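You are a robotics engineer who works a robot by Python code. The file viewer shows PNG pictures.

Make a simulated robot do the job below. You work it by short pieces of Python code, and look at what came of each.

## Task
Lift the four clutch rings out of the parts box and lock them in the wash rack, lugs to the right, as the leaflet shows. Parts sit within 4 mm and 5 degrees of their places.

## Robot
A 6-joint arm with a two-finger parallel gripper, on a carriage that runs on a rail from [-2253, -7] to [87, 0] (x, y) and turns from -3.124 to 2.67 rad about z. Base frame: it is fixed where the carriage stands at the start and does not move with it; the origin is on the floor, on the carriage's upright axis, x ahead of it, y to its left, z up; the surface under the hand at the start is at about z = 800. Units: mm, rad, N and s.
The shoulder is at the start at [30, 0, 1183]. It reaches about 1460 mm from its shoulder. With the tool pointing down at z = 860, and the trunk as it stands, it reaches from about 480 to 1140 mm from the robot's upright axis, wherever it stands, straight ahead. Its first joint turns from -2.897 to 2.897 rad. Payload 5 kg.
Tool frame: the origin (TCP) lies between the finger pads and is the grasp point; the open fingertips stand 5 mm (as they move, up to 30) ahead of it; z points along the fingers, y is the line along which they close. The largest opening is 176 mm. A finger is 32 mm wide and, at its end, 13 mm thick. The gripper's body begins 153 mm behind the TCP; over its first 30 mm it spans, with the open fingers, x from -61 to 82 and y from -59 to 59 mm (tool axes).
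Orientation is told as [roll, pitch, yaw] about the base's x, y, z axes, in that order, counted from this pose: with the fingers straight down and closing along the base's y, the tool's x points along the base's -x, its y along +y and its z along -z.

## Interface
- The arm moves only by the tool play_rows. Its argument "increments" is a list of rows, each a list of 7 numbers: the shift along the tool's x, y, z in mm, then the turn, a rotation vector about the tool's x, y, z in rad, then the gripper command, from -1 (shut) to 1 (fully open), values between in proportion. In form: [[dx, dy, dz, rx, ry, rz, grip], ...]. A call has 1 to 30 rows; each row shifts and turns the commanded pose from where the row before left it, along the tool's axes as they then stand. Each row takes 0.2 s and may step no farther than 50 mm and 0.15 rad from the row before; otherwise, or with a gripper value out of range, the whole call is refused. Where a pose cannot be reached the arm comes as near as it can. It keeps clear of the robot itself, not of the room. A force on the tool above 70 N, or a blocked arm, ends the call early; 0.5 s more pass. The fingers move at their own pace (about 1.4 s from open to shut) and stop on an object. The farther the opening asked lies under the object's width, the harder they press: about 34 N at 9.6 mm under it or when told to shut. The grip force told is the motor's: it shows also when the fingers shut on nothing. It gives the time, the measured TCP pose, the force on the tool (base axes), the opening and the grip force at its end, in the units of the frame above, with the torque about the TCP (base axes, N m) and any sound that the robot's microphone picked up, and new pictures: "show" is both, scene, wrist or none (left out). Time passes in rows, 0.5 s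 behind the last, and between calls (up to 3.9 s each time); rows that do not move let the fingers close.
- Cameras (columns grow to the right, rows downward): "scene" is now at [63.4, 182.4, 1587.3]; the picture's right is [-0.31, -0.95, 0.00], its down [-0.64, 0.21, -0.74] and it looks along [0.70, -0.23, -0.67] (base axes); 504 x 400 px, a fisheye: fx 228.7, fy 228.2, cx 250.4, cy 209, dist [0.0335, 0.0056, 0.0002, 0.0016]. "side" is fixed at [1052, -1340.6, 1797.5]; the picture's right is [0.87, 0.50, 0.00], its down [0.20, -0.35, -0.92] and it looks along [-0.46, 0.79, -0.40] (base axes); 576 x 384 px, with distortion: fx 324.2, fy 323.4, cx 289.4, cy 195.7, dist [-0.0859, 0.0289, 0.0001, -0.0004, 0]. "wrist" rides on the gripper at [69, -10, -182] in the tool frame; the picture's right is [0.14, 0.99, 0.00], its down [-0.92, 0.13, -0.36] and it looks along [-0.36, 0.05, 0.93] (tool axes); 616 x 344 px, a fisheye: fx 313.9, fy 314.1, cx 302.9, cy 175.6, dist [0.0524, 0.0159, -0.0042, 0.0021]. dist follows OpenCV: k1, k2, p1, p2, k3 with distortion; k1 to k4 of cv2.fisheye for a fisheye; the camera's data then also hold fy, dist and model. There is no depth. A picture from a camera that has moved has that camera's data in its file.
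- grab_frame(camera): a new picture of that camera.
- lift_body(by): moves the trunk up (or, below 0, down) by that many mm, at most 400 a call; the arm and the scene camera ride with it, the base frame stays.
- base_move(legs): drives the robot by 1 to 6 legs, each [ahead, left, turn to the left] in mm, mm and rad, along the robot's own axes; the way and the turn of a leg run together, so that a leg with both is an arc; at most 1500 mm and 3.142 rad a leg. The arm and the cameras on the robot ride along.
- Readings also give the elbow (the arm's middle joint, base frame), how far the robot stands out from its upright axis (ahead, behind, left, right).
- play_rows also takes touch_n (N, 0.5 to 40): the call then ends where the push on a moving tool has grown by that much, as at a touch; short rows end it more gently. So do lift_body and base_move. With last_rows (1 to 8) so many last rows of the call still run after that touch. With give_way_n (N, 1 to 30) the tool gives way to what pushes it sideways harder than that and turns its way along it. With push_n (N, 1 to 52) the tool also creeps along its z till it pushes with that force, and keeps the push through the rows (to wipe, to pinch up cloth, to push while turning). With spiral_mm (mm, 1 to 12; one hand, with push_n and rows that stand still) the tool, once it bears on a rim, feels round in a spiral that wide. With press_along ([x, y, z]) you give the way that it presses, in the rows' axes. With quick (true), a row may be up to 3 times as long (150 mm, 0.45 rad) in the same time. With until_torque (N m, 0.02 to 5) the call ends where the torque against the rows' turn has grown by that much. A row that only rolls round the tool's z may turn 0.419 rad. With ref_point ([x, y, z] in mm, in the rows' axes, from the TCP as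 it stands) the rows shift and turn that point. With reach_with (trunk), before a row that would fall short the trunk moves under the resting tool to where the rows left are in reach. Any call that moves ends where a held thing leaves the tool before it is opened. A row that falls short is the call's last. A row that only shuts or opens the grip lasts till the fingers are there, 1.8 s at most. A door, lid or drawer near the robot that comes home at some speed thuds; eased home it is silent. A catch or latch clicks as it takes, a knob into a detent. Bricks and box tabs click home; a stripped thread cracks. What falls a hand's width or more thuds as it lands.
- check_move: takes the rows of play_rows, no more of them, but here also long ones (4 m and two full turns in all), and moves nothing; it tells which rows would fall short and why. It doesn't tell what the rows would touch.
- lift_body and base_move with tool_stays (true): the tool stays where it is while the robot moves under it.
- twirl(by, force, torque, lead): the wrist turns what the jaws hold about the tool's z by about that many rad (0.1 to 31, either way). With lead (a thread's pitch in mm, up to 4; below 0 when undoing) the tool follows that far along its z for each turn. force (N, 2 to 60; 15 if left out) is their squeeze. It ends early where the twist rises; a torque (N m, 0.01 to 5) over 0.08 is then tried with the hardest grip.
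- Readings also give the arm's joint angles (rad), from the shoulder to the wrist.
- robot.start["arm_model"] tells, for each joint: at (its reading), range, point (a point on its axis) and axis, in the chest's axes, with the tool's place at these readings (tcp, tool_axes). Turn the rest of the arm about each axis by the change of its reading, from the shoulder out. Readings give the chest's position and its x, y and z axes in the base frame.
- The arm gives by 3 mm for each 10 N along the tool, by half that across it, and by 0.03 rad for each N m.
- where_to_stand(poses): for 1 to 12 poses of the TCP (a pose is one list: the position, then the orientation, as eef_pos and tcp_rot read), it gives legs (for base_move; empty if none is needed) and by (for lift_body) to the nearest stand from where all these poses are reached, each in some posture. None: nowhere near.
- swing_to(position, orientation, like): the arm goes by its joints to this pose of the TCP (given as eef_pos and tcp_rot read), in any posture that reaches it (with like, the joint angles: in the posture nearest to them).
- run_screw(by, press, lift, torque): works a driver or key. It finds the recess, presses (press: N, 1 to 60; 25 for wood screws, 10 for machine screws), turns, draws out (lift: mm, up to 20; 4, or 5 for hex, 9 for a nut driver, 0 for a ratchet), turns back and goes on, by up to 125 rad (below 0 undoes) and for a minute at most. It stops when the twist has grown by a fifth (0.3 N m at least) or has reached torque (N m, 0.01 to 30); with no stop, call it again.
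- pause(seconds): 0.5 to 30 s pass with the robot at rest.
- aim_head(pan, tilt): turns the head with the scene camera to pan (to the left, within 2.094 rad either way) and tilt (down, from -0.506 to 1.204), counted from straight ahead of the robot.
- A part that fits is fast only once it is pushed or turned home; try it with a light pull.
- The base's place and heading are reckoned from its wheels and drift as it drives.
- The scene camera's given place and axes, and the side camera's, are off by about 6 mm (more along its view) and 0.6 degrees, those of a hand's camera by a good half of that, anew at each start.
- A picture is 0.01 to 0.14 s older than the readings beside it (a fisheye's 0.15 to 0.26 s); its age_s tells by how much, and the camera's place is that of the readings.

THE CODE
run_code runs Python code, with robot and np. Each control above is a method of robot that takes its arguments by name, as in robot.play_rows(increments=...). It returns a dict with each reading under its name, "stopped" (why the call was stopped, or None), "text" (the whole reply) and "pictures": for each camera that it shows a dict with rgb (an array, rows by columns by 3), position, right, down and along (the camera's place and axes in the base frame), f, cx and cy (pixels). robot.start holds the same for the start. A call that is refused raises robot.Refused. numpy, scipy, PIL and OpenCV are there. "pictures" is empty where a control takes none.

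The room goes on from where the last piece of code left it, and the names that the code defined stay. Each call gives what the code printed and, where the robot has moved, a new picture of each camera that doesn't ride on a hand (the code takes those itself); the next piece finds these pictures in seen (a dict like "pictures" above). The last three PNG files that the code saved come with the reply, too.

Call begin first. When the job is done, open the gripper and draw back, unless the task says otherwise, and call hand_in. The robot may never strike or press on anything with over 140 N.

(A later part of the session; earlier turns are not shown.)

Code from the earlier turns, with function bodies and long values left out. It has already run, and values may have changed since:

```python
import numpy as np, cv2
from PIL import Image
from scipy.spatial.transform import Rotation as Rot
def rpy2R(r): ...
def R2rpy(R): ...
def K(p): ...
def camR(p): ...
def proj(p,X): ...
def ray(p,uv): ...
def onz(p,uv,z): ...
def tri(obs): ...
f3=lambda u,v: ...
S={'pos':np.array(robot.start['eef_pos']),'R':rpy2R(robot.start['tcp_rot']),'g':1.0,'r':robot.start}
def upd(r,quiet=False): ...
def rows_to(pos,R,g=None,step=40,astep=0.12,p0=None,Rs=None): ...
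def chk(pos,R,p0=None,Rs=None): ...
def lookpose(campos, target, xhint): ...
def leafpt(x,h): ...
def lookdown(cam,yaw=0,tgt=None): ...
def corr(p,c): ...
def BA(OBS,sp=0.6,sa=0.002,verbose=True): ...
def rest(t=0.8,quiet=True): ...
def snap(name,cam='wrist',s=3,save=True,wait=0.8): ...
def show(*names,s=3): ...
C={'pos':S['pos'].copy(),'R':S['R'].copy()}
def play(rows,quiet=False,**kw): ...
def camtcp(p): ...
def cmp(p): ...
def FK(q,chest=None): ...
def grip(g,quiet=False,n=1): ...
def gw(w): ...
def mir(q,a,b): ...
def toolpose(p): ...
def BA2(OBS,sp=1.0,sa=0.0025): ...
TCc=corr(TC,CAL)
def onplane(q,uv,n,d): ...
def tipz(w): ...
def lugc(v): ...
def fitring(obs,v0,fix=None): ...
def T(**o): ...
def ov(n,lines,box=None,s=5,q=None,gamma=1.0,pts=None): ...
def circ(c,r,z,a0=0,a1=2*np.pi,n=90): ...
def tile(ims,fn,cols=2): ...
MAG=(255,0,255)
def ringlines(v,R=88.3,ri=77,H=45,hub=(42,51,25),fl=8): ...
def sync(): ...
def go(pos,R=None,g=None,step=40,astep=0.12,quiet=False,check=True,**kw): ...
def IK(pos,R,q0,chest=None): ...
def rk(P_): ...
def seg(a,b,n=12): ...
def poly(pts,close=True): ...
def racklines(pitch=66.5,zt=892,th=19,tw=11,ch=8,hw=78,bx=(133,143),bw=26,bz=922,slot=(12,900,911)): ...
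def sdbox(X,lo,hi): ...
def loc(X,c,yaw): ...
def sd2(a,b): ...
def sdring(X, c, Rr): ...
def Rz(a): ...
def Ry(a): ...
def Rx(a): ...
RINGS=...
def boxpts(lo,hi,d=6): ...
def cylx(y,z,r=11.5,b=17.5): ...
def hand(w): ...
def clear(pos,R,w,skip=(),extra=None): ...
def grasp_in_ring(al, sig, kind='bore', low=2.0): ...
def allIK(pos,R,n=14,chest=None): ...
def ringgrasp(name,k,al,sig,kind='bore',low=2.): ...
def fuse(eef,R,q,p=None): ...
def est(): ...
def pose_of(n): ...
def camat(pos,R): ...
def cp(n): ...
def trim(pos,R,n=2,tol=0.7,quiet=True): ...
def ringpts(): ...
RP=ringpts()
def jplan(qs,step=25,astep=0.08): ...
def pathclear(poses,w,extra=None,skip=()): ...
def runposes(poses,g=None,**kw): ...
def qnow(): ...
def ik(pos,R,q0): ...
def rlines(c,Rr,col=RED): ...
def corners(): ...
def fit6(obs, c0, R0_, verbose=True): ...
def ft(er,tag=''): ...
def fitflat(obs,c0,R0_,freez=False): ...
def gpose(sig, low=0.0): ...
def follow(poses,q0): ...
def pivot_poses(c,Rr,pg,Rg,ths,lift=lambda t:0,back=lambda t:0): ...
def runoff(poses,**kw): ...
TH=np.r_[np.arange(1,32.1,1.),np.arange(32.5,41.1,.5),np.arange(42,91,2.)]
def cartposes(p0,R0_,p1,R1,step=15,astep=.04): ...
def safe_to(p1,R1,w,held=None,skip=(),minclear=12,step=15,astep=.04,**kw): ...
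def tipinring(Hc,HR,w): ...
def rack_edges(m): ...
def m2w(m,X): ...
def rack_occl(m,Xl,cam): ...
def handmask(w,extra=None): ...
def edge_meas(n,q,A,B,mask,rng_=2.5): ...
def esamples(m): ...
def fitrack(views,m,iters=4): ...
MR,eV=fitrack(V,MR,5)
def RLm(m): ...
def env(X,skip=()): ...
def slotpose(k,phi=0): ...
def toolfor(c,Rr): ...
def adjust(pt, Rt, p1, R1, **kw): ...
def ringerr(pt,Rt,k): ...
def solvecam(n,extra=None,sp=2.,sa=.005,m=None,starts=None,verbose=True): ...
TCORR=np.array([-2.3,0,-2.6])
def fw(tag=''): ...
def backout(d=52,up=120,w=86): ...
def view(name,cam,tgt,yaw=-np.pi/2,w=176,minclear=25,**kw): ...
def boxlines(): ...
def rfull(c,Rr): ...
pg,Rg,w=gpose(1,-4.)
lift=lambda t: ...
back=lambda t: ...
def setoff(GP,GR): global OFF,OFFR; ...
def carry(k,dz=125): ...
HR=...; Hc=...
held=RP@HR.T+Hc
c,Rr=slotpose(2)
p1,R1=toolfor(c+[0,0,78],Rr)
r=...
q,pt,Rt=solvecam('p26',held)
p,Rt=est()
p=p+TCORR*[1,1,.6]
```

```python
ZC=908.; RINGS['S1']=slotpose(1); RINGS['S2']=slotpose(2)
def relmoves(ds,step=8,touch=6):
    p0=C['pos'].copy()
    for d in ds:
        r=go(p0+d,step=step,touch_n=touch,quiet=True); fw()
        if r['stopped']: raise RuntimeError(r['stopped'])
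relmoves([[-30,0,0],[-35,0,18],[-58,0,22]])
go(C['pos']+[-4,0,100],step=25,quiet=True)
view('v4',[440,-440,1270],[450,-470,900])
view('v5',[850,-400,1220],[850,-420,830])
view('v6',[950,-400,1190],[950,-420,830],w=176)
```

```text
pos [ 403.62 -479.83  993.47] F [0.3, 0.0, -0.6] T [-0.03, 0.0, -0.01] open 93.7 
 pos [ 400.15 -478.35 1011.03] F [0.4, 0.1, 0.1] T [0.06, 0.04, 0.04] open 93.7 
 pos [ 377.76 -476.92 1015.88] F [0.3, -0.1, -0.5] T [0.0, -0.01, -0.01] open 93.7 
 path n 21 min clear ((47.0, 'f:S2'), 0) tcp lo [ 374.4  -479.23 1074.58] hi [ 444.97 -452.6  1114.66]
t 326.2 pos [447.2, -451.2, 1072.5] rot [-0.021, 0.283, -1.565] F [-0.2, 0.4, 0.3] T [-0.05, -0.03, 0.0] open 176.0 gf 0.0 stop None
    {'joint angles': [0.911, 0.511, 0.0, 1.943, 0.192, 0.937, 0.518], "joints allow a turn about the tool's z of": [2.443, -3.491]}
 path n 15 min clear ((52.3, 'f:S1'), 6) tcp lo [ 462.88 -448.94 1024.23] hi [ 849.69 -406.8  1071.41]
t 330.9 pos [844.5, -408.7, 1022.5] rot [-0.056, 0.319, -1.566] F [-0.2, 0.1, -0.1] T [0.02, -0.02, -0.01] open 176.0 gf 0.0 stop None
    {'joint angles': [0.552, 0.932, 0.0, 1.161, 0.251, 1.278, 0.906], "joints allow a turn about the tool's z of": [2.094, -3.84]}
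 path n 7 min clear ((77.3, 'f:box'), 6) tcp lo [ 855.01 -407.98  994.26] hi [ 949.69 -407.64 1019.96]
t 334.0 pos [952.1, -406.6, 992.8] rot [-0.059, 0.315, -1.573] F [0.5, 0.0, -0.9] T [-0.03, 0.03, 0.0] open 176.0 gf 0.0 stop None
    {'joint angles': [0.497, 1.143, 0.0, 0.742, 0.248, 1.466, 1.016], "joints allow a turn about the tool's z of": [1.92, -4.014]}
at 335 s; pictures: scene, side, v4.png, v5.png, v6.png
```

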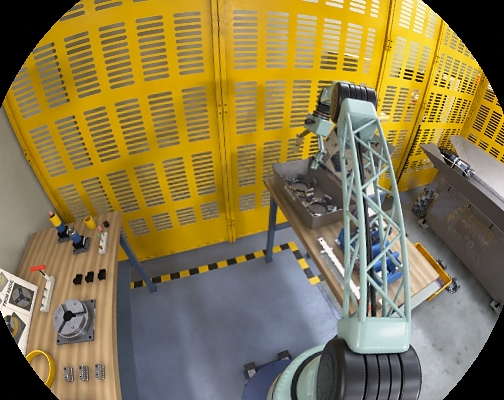

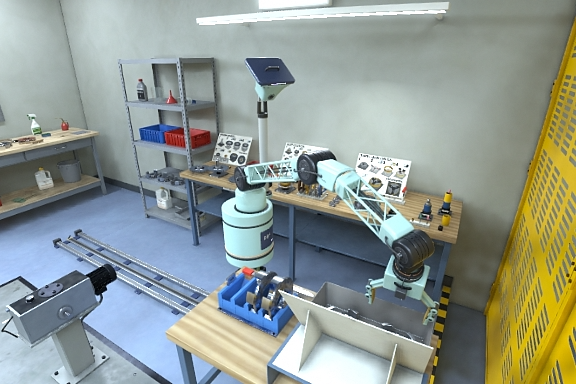

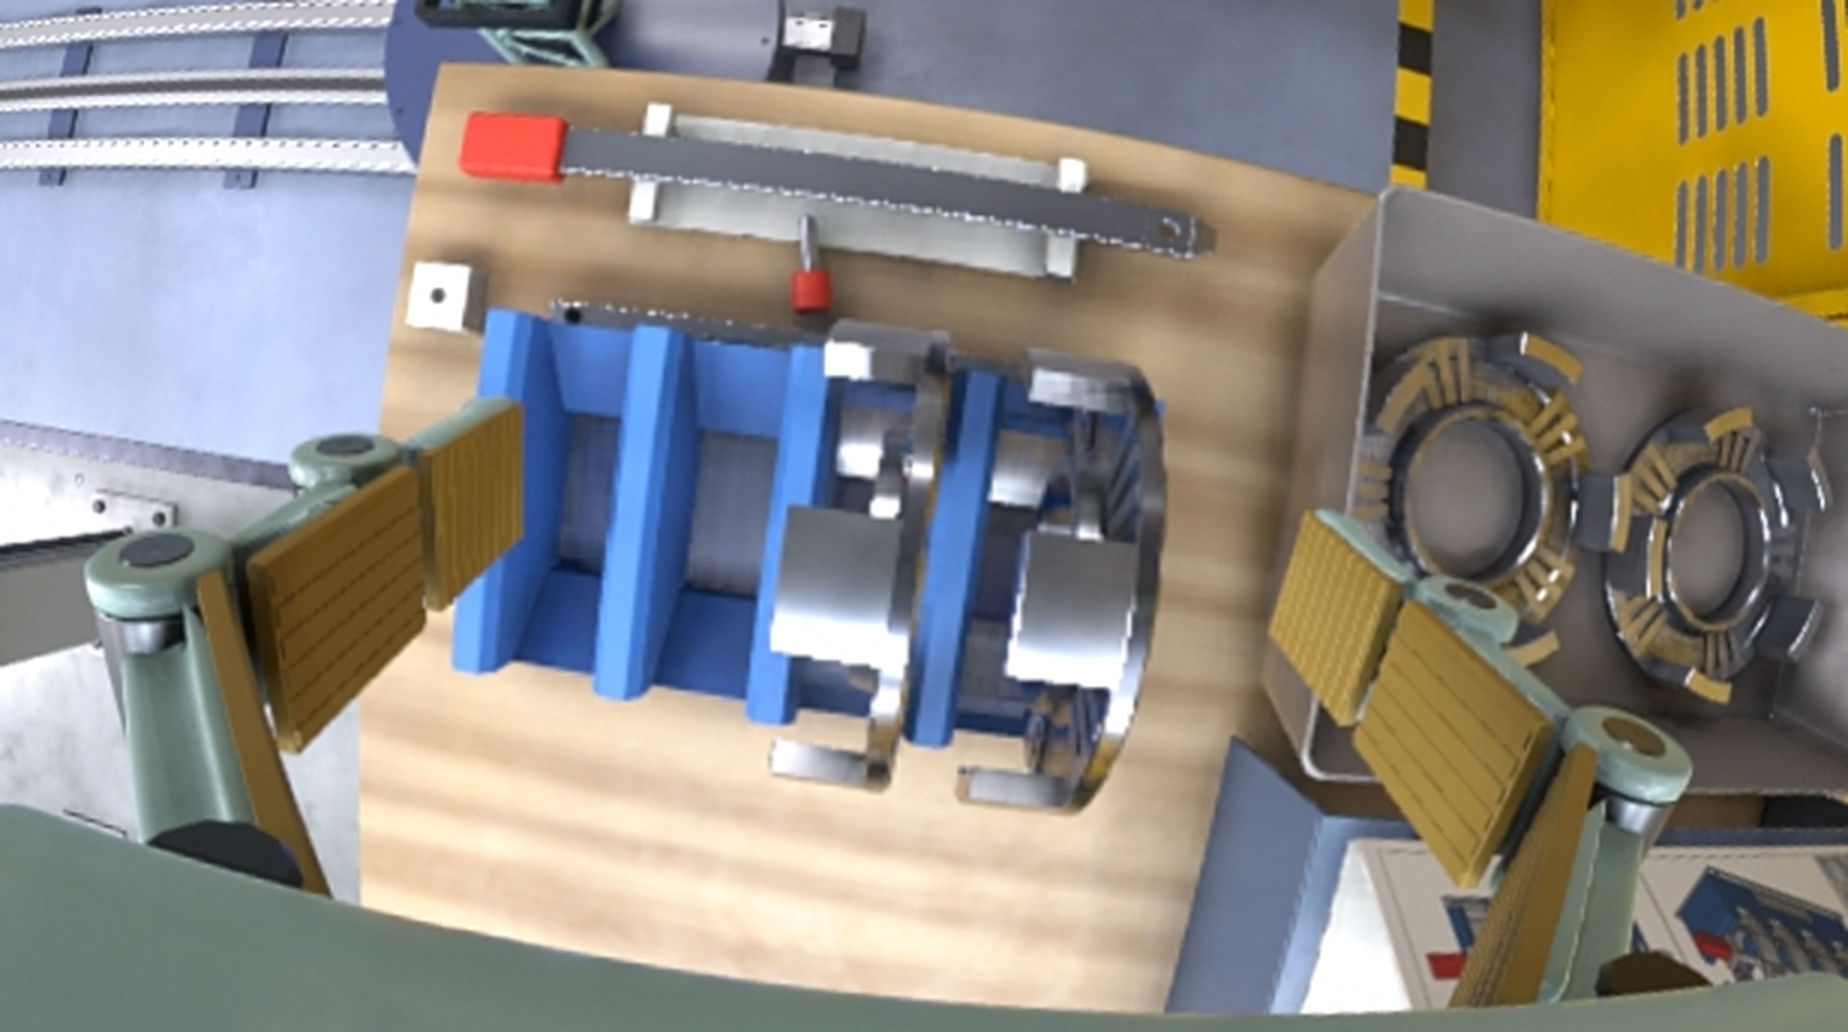

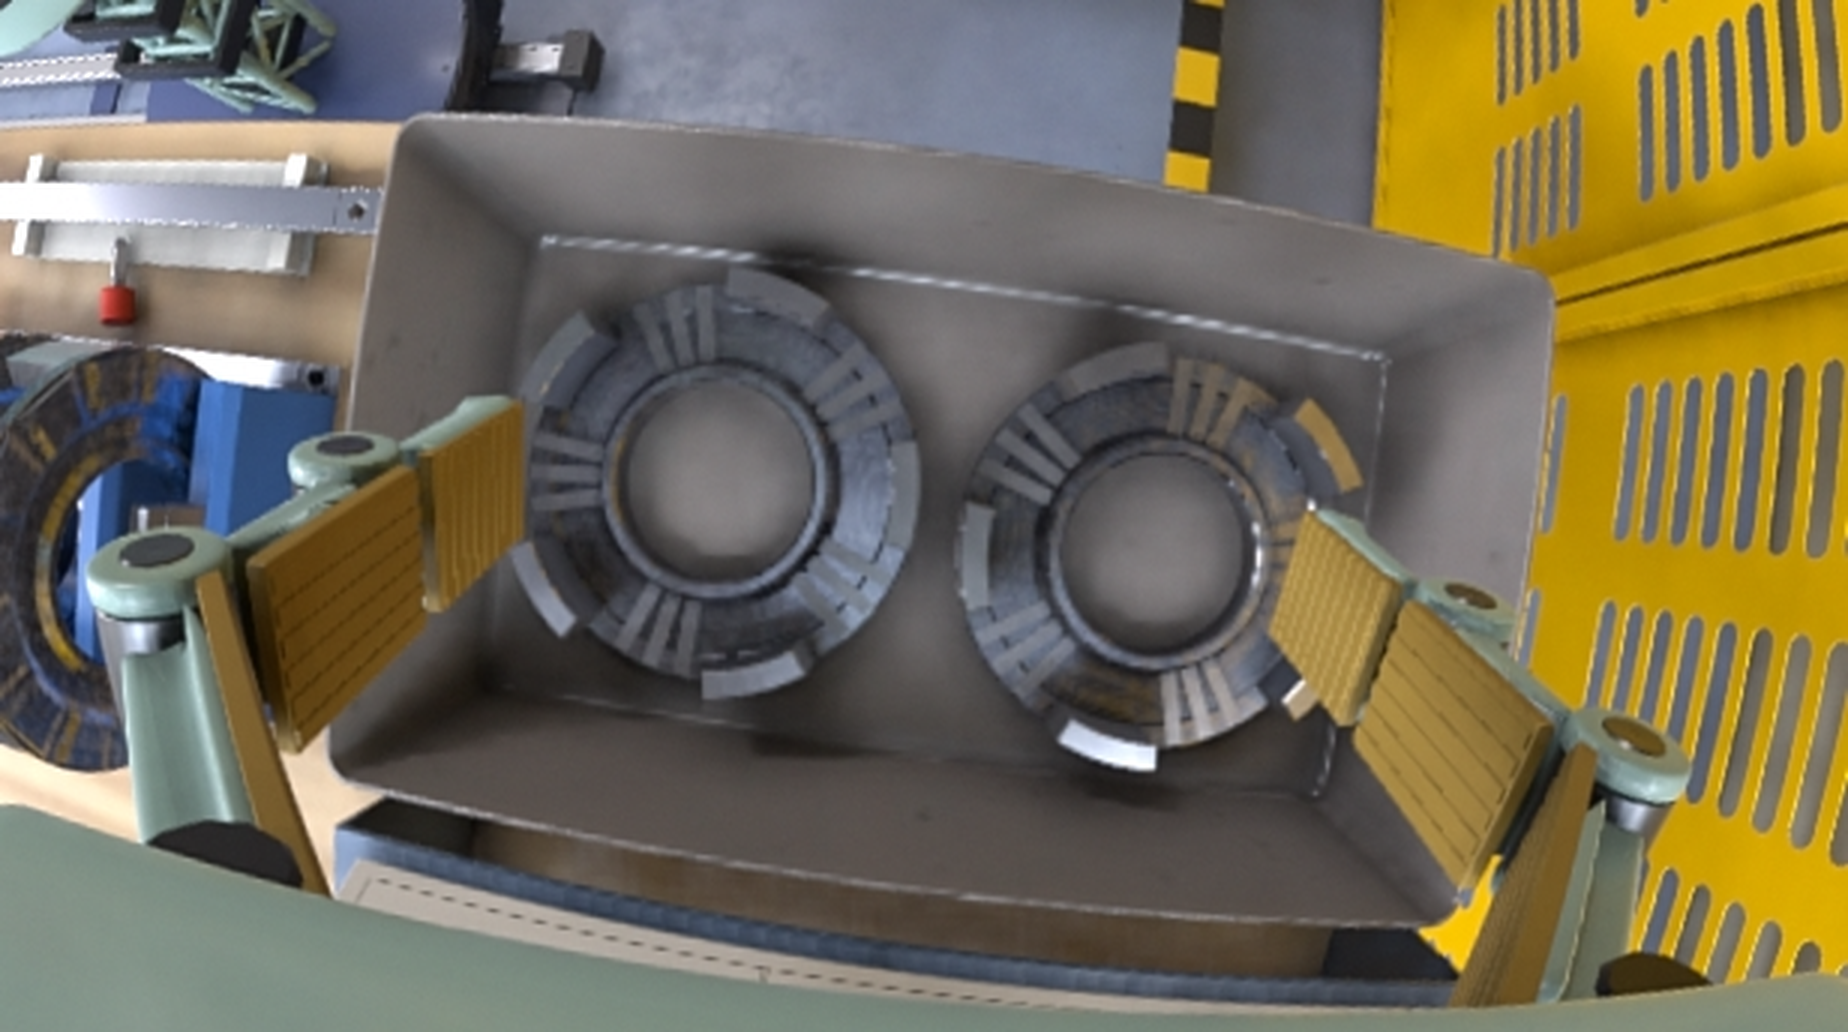

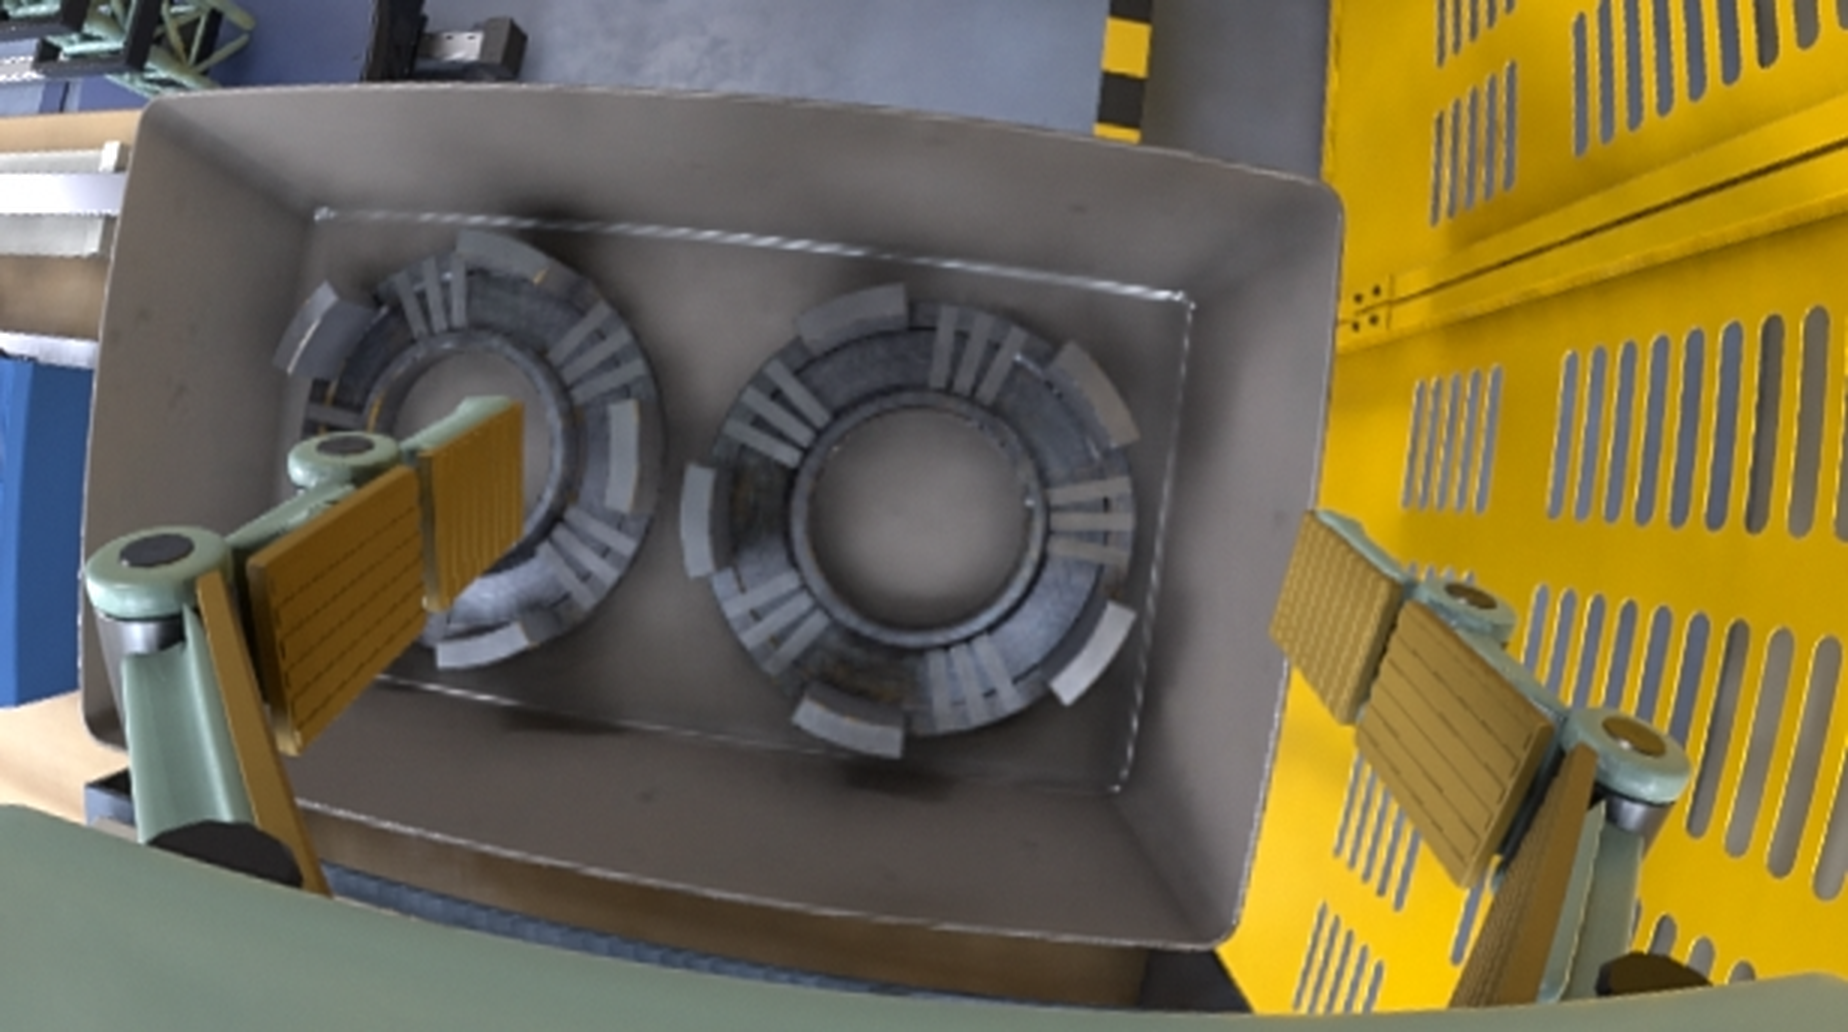

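```python
RINGS['B2']=fitflat([(cp('v6'),[(903,283),(795,320),(1072,339),(1139,438),(1135,614),(1067,705),(900,757),(791,720),(693,576),(686,463)]),(cp('v5'),[(1166,342),(1063,372),(1309,398),(1363,486),(1155,770),(1058,740),(969,609),(965,504)])],*RINGS['B2'],freez=True)
RINGS['A2']=fitflat([(cp('v5'),[(729,265),(829,304),(918,443),(908,551),(804,676),(702,698),(562,637),(513,552),(581,309)]),(cp('v2'),[(930,298),(1033,343),(1120,476),(1114,584),(1010,707),(907,735),(756,678),(701,590),(708,427),(775,339)])],*RINGS['A2'],freez=True)
pg,Rg,w=gpose(1,1.); held=(RP-pg)@Rg
lift=lambda t:np.interp(t,[0,3,32,38,41,50,90],[0,6,6,20,45,75,130]); back=lambda t:np.interp(t,[0,10,34,45,90],[0,0,5,9,15])
for k in(0,4):
    GP,GR,GW,GRr=ringgrasp('B2',k,0,1,low=1.); print(k,GP,clear(GP,GR,GW+11,('B2',)))
    pp=follow(pivot_poses(RINGS['B2'][0],GRr,pg,Rg,TH,lift,back),ik(GP,GR,qnow()))
    for t,(p,R,q) in list(zip(TH,pp))[4::6]: print(t,p,q,clear(p,R,49,('B2','table'),held[(held@R.T+p)[:,2]>820])[:2])
```

```text
fit [ 954.23 -411.58  804.78] spin 44.1 rms 0.66 max 1.83
fit [ 757.98 -410.91  804.53] spin 5.0 rms 0.63 max 1.73
0 [ 999.99 -367.28  835.78] [(1.9, 'f:box'), (6.9, 'f:table'), (81.8, 'b:box'), (101.0, 'f:A2')]
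5.0 [ 997.63 -369.56  854.88] [0.39 1.14 0.   1.03 0.1  0.94 0.35] [(16.1, 'x:box'), (17.7, 'f:box')]
11.0 [ 993.88 -373.19  870.16] [0.43 1.1  0.   1.09 0.23 0.89 0.23] [(15.6, 'x:A2'), (16.0, 'x:box')]
17.0 [ 989.76 -377.18  884.78] [0.46 1.08 0.   1.15 0.37 0.86 0.1 ] [(13.8, 'x:A2'), (16.4, 'x:box')]
23.0 [ 984.57 -382.21  898.59] [ 0.5   1.06  0.    1.19  0.52  0.84 -0.05] [(12.1, 'x:A2'), (16.0, 'x:box')]
29.0 [ 978.37 -388.21  911.43] [ 0.54  1.04  0.    1.23  0.67  0.85 -0.19] [(10.4, 'x:A2'), (14.0, 'x:box')]
33.5 [ 973.11 -393.3   923.85] [ 0.57  1.03  0.    1.26  0.78  0.87 -0.29] [(11.2, 'x:A2'), (12.7, 'x:box')]
36.5 [ 969.61 -396.69  936.43] [ 0.59  1.02  0.    1.27  0.84  0.89 -0.35] [(13.0, 'x:box'), (13.2, 'x:A2')]
39.5 [ 965.96 -400.22  957.69] [ 0.61  1.01  0.    1.29  0.9   0.93 -0.4 ] [(15.4, 'x:box'), (20.5, 'x:A2')]
46.0 [ 957.25 -408.66  997.1 ] [ 0.65  0.99  0.    1.31  1.01  1.   -0.49] [(19.4, 'x:box'), (36.3, 'x:stand')]
58.0 [ 937.58 -427.7  1035.85] [ 0.73  0.99  0.    1.33  1.19  1.15 -0.65] [(11.9, 'b:leaf'), (26.2, 'x:box')]
70.0 [ 916.21 -448.39 1060.42] [ 0.79  1.03  0.    1.34  1.33  1.31 -0.77] [(-36.2, 'b:leaf'), (31.1, 'x:box')]
82.0 [ 894.13 -469.77 1078.31] [ 0.84  1.08  0.    1.34  1.45  1.49 -0.85] [(-57.2, 'b:leaf'), (30.1, 'f:leaf')]
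4 [1010.5  -441.41  835.78] [(-1.4, 'f:box'), (6.9, 'f:table'), (66.2, 'b:leaf'), (71.7, 'b:stand')]
IK fail 1.173728550499753 [ 0.41  0.89  0.    1.63 -1.37  0.05  3.  ] [ 974.58 -422.37  932.27]
5.0 [1007.6  -439.87  854.88] [ 0.42  1.18  0.    0.94 -0.01  0.94  1.64] [(10.2, 'f:box'), (16.1, 'x:box')]
11.0 [1002.99 -437.43  870.16] [ 0.42  1.1   0.    1.11 -0.02  0.74  1.65] [(14.8, 'x:A2'), (16.0, 'x:box')]
17.0 [ 997.92 -434.74  884.78] [ 0.42  1.03  0.    1.26 -0.04  0.56  1.67] [(12.3, 'x:A2'), (16.4, 'x:box')]
23.0 [ 991.53 -431.36  898.59] [ 0.41  0.98  0.    1.39 -0.08  0.37  1.71] [(9.6, 'x:A2'), (16.0, 'x:box')]
29.0 [ 983.91 -427.32  911.43] [ 0.41  0.93  0.    1.51 -0.19  0.19  1.83] [(6.9, 'x:A2'), (16.2, 'x:box')]
33.5 [ 977.44 -423.89  923.85] [ 0.41  0.9   0.    1.6  -0.65  0.07  2.29] [(6.8, 'x:A2'), (16.6, 'x:box')]
at 335 s; pictures: none, as the robot has not moved
```

```python
def pivot2(c,Rr,pg,Rg,ths,lift,back,yaw=lambda t:0,shift=lambda t:np.zeros(3)):
    piv=c-88*Rr[:,0]; out=[]
    for t in ths:
        Q=Rot.from_rotvec(-Rr[:,1]*np.radians(t)).as_matrix(); c2=piv+Q@(c-piv)+[0,0,lift(t)]+Rr[:,0]*back(t)+shift(t); R2=Rz(np.radians(yaw(t)))@Q@Rr
        out.append((c2+R2@pg,R2@Rg))
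    return out
GP,GR,GW,GRr=ringgrasp('B2',0,0,1,low=1.); er=GRr[:,0]
TH=np.r_[np.arange(1,32.1,1.),np.arange(32.5,41.1,.5),np.arange(42,66,1.),np.arange(66,91,2.)]
lift=lambda t:np.interp(t,[0,3,32,38,41,50,66,90],[0,6,6,20,45,85,130,165]); yaw=lambda t:np.interp(t,[0,42,68,90],[0,0,-38,-44])
pp=follow(pivot2(RINGS['B2'][0],GRr,pg,Rg,TH,lift,back,yaw),ik(GP,GR,qnow())); print(len(pp),len(TH))
for t,(p,R,q) in list(zip(TH,pp))[48::5]: print(t,p,q,clear(p,R,49,('B2','table'),held)[:2])
for sh in(0,1,2): print(sh,clear(GP-er*sh,GR,GW+10))
safe_to(GP+[0,0,160],GR,176,step=25,astep=.07); grip(gw(GW+10),True)
safe_to(GP+[0,0,60],GR,GW+10,step=20,minclear=8); trim(GP+[0,0,60],GR,n=1); snap('p30',save=False)
Image.fromarray(ov('p30',boxlines()+rlines(*RINGS['B2']),box=(80,0,520,330),s=3,gamma=.7)).save('o1.png')
```

```text
87 87
40.5 [ 964.7  -401.44  967.7 ] [ 0.62  1.    0.    1.29  0.91  0.94 -0.41] [(16.9, 'x:box'), (24.8, 'x:A2')]
45.0 [ 959.96 -408.49  996.74] [ 0.64  0.96  0.    1.36  1.04  0.93 -0.47] [(21.5, 'x:box'), (37.4, 'x:stand')]
50.0 [ 953.11 -417.52 1025.91] [ 0.67  0.91  0.    1.47  1.22  0.88 -0.55] [(33.0, 'x:box'), (40.2, 'x:stand')]
55.0 [ 944.78 -425.77 1045.88] [ 0.68  0.87  0.    1.58  1.45  0.84 -0.69] [(39.8, 'x:box'), (47.0, 'x:stand')]
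60.0 [ 935.28 -433.01 1064.77] [ 0.69  0.83  0.    1.7   1.7   0.83 -0.85] [(48.3, 'x:box'), (53.0, 'x:stand')]
65.0 [ 924.94 -439.02 1082.55] [ 0.69  0.8   0.    1.81  1.96  0.85 -1.02] [(58.6, 'x:box'), (59.5, 'x:stand')]
74.0 [ 905.47 -447.91 1100.8 ] [ 0.71  0.8   0.    1.92  2.22  1.01 -1.23] [(65.8, 'x:stand'), (65.9, 'x:leaf')]
84.0 [ 883.65 -457.23 1115.13] [ 0.73  0.84  0.    1.99  2.33  1.24 -1.35] [(66.4, 'x:leaf'), (71.3, 'x:stand')]
0 [(1.9, 'f:box'), (4.6, 'f:B2'), (6.9, 'f:table'), (81.8, 'b:box')]
1 [(1.9, 'f:box'), (4.0, 'f:B2'), (6.9, 'f:table'), (81.8, 'b:box')]
2 [(1.9, 'f:box'), (3.0, 'f:B2'), (6.9, 'f:table'), (81.8, 'b:box')]
 path n 15 min clear ((75.5, 'f:box'), 0) tcp lo [ 954.69 -404.5   993.69] hi [ 999.99 -367.28  995.78]
t 338.6 pos [999.5, -367.6, 994.5] rot [0.004, 0.002, -0.806] F [0.6, 0.4, 0.0] T [0.02, 0.06, -0.01] open 176.0 gf 0.1 stop None
    {'joint angles': [0.365, 1.047, 0.0, 0.92, 0.003, 1.173, 0.442], "joints allow a turn about the tool's z of": [2.443, -3.316]}
 path n 9 min clear ((17.8, 'f:B2'), 8) tcp lo [ 999.57 -367.37  895.78] hi [ 999.99 -367.28  988.98]
t 342.2 pos [1000.7, -368.9, 894.5] rot [0.002, 0.002, -0.806] F [-1.1, 0.1, 0.5] T [0.0, -0.01, -0.02] open 58.4 gf 0.0 stop None
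    {'joint angles': [0.365, 1.127, 0.0, 0.96, 0.003, 1.056, 0.442], "joints allow a turn about the tool's z of": [2.443, -3.316]}
  trim err [-0.96  0.37 -0.69] [-6.33  1.27  6.79]
at 345 s; pictures: scene, side, o1.png
```

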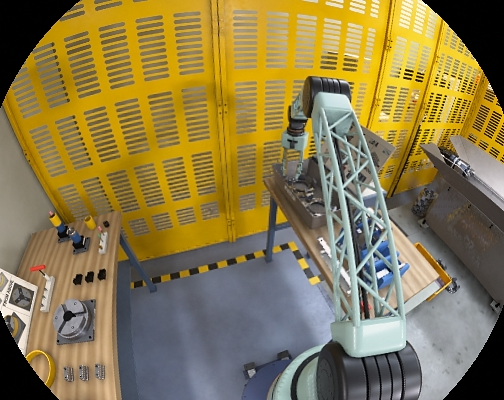

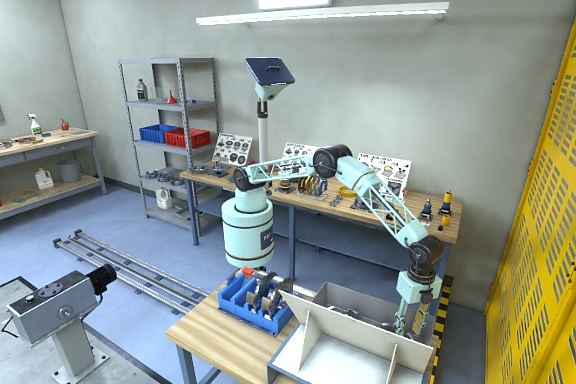

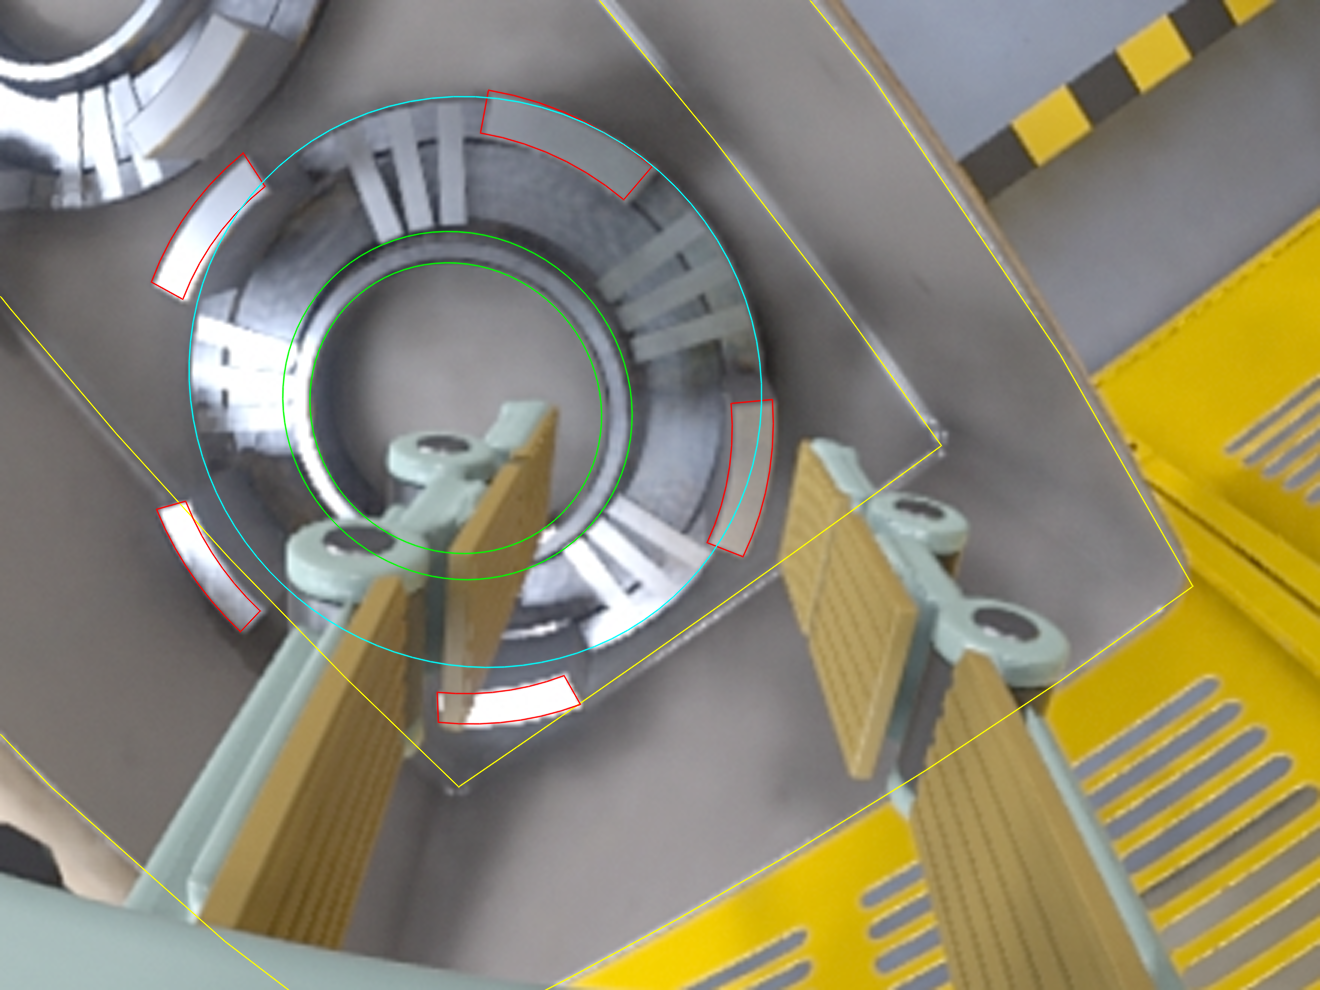

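```python
r=go(C['pos']-[0,0,52],step=5,touch_n=5,quiet=True); rest(.6); fw(); 
assert not r['stopped']
GC=C['pos'].copy(); GCR=C['R'].copy(); E0=est()[0]
for i in range(12):
    go(C['pos']-[0,0,1.0],step=.5,quiet=True,check=False); rest(.5); fw(str(C['pos'][2]))
    if S['r']['mean force'][2]>2: break
```

```text
pos [ 997.63 -366.95  845.4 ] F [0.0, -0.15, -0.21] T [-0.02, 0.0, 0.03] open 58.4 
844.9621687783052 pos [ 998.64 -366.92  845.3 ] F [0.04, 0.17, -0.15] T [0.03, 0.0, -0.01] open 58.4 
843.9621687783052 pos [ 999.22 -365.76  842.53] F [-0.01, -0.09, -0.24] T [-0.01, -0.01, 0.02] open 58.4 
842.9621687783052 pos [1000.53 -366.74  842.07] F [-0.28, -0.06, -0.31] T [-0.01, 0.0, 0.02] open 58.4 
841.9621687783052 pos [ 998.86 -366.9   840.12] F [-0.13, -0.14, 0.04] T [0.02, 0.01, 0.0] open 58.4 
840.9621687783052 pos [ 998.86 -366.95  840.12] F [0.21, -0.18, -0.5] T [0.0, -0.01, 0.0] open 58.4 
839.9621687783052 pos [ 998.77 -366.86  838.6 ] F [-0.02, 0.14, 0.04] T [0.03, 0.0, 0.0] open 58.4 
838.9621687783052 pos [ 998.35 -366.74  837.37] F [-0.04, 0.14, 0.17] T [-0.02, -0.03, 0.02] open 58.4 
837.9621687783052 pos [ 998.76 -366.76  837.47] F [0.35, 0.36, 0.34] T [0.01, 0.0, -0.02] open 58.4 
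836.9621687783052 pos [ 998.28 -365.73  835.38] F [-0.13, -0.2, 0.2] T [0.03, -0.01, 0.01] open 58.4 
835.9621687783052 pos [ 998.28 -365.73  835.38] F [-0.02, -0.15, 0.16] T [0.03, 0.01, 0.05] open 58.4 
834.9621687783052 pos [ 998.69 -365.59  835.33] F [-0.54, -0.01, 1.72] T [0.09, 0.0, -0.01] open 58.2 
833.9621687783052 pos [ 998.79 -365.33  835.33] F [-0.17, 0.2, 1.97] T [0.05, -0.04, 0.0] open 58.2
at 361 s; pictures: scene, side
```

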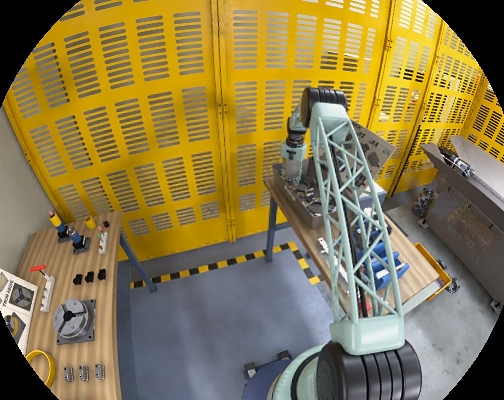

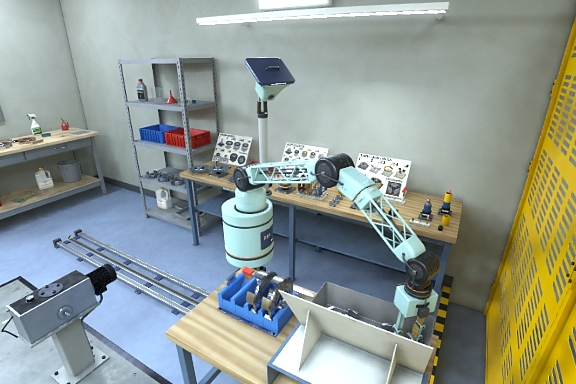

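```python
go(C['pos']+[1.2,-1.5,1.9],step=1,quiet=True,check=False); rest(.6); fw()
setoff(GP,GR)
grip(-1,True); rest(.6); ft(er,'closed'); snap('p31',save=False,wait=0)
pp=follow(pivot2(RINGS['B2'][0],GRr,pg,Rg,TH,lift,back,yaw),qnow())
runoff(pp[:10]); rest(.6); ft(er,'10deg')
runoff(pp[10:21]); rest(.6); ft(er,'21deg')
runoff(pp[21:32]); rest(.6); ft(er,'32deg'); snap('p32',wait=0)
```

```text
pos [ 999.72 -367.56  833.62] F [-0.26, -0.24, 0.53] T [0.01, -0.02, -0.03] open 58.4 
OFF [ 0.49 -1.7   0.08] [-2.77 -1.65 -1.04]
closed z 835.8 Fr 4.3 Ft -1.3 Fz 0.2 Tr 0.01 Tt 0.09 Tz 0.09 open 48.7 
t 366.6 pos [993.9, -374.6, 860.7] rot [0.178, -0.005, -0.798] F [-0.1, 0.2, -11.4] T [0.14, -0.17, -0.05] open 48.7 gf 33.9 stop None
    {'joint angles': [0.424, 1.114, 0.0, 1.089, 0.213, 0.881, 0.246], "joints allow a turn about the tool's z of": [2.618, -3.142]}
10deg z 862.2 Fr 0.3 Ft -0.3 Fz -11.7 Tr 0.05 Tt -0.24 Tz 0.07 open 48.7 
t 369.7 pos [984.8, -382.5, 888.5] rot [0.367, -0.008, -0.799] F [2.4, -1.0, -11.5] T [0.0, -0.27, 0.23] open 48.7 gf 32.6 stop None
    {'joint angles': [0.49, 1.063, 0.0, 1.189, 0.48, 0.827, -0.012], "joints allow a turn about the tool's z of": [2.967, -2.967]}
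21deg z 889.4 Fr 1.0 Ft -1.1 Fz -10.9 Tr -0.06 Tt -0.07 Tz 0.18 open 48.7 
t 372.7 pos [973.4, -394.4, 911.7] rot [0.56, -0.009, -0.806] F [1.7, -0.3, -9.1] T [0.06, -0.08, 0.04] open 48.7 gf 33.5 stop None
    {'joint angles': [0.564, 1.037, 0.0, 1.262, 0.759, 0.845, -0.279], "joints allow a turn about the tool's z of": [3.142, -2.618]}
32deg z 914.2 Fr 0.5 Ft -0.4 Fz -10.7 Tr 0.00 Tt -0.06 Tz 0.13 open 48.7
at 373 s; pictures: scene, side, p32.png
```

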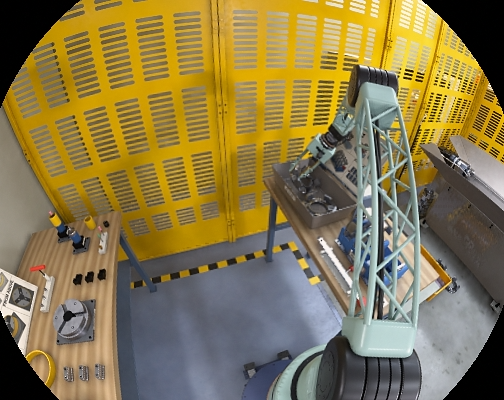

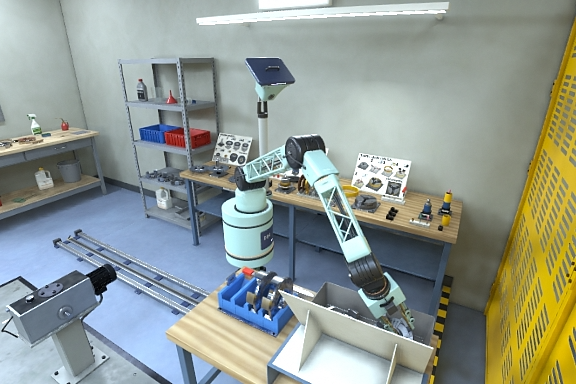

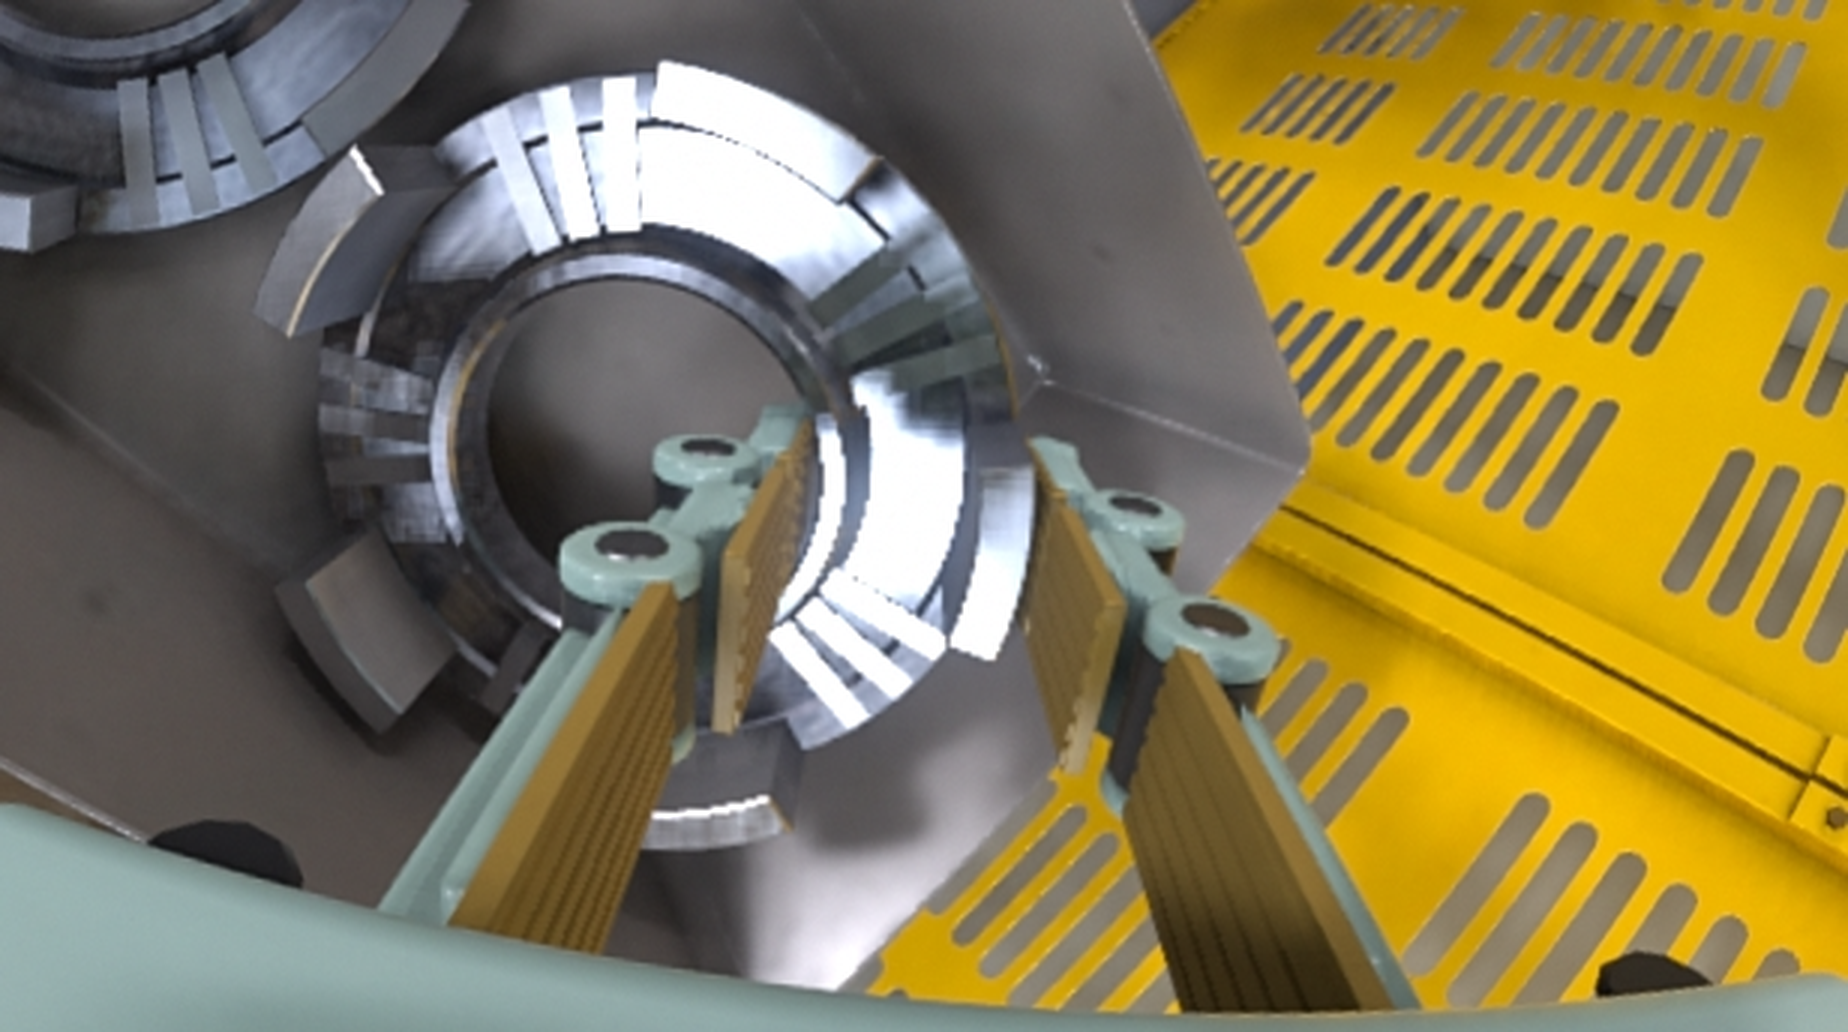

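```python
runoff(pp[32:50]); rest(.6); ft(er,'41deg')
assert S['r']['mean force'][2]<-17
runoff(pp[50:]); rest(.6); ft(er,'90deg')
RINGS.pop('B2')
carry(3); snap('p33',wait=0)
```

```text
t 378.1 pos [961.6, -404.8, 971.5] rot [0.714, -0.002, -0.801] F [-0.3, -0.4, -19.1] T [0.46, -0.47, -0.03] open 49.2 gf 34.1 stop None
    {'joint angles': [0.623, 0.995, 0.0, 1.295, 0.92, 0.942, -0.424], "joints allow a turn about the tool's z of": [3.316, -2.443]}
41deg z 971.2 Fr -0.1 Ft 0.5 Fz -19.6 Tr -0.00 Tt -0.69 Tz 0.02 open 49.2 
t 387.1 pos [870.3, -464.0, 1119.0] rot [1.556, -0.001, -1.565] F [0.2, -1.3, -19.8] T [-0.04, 0.41, 0.03] open 49.2 gf 33.1 stop None
    {'joint angles': [0.742, 0.869, 0.0, 2.016, 2.374, 1.37, -1.396], "joints allow a turn about the tool's z of": [4.363, -1.571]}
90deg z 1119.4 Fr -0.1 Ft 0.0 Fz -19.6 Tr 0.32 Tt 0.29 Tz -0.02 open 49.2 
 path n 8 min clear ((64.4, 'b:S1'), 0) tcp lo [ 850.15 -470.18 1125.19] hi [ 868.52 -463.92 1190.  ]
t 390.4 pos [851.3, -470.1, 1189.8] rot [1.583, 0.004, -1.569] F [0.6, 0.3, -19.3] T [-0.03, 0.47, 0.03] open 49.2 gf 33.3 stop None
    {'joint angles': [0.768, 0.77, 0.0, 2.047, 2.349, 1.354, -1.34], "joints allow a turn about the tool's z of": [4.363, -1.571]}
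 path n 28 min clear ((42.5, 'x:S2'), 24) tcp lo [ 360.54 -477.65 1190.  ] hi [ 841.85 -469.34 1191.38]
t 396.5 pos [360.3, -482.4, 1189.4] rot [1.57, -0.001, -1.575] F [-0.7, -0.5, -20.0] T [0.0, 0.42, -0.04] open 49.2 gf 33.7 stop None
    {'joint angles': [1.578, 0.677, 0.0, 2.48, 1.567, 1.571, -1.588], "joints allow a turn about the tool's z of": [4.538, -1.396]}
 path n 10 min clear ((24.6, 'x:S2'), 4) tcp lo [ 360.54 -480.56 1096.69] hi [ 360.61 -477.65 1184.71]
t 398.9 pos [359.1, -477.0, 1096.8] rot [1.572, 0.003, -1.57] F [-0.1, 0.8, -19.1] T [0.03, 0.42, 0.03] open 49.2 gf 33.5 stop None
    {'joint angles': [1.58, 0.873, 0.0, 2.47, 1.559, 1.571, -1.768], "joints allow a turn about the tool's z of": [4.712, -1.222]}
t 399.7 pos [359.1, -476.9, 1097.2] rot [1.571, 0.003, -1.566] F [0.7, -0.6, -20.0] T [-0.02, 0.4, 0.01] open 49.2 gf 33.6 stop None
    {'mean force': [0.04, -0.2, -19.79], 'joint angles': [1.58, 0.871, 0.0, 2.47, 1.559, 1.569, -1.766]}
at 400 s; pictures: scene, side, p33.png
```

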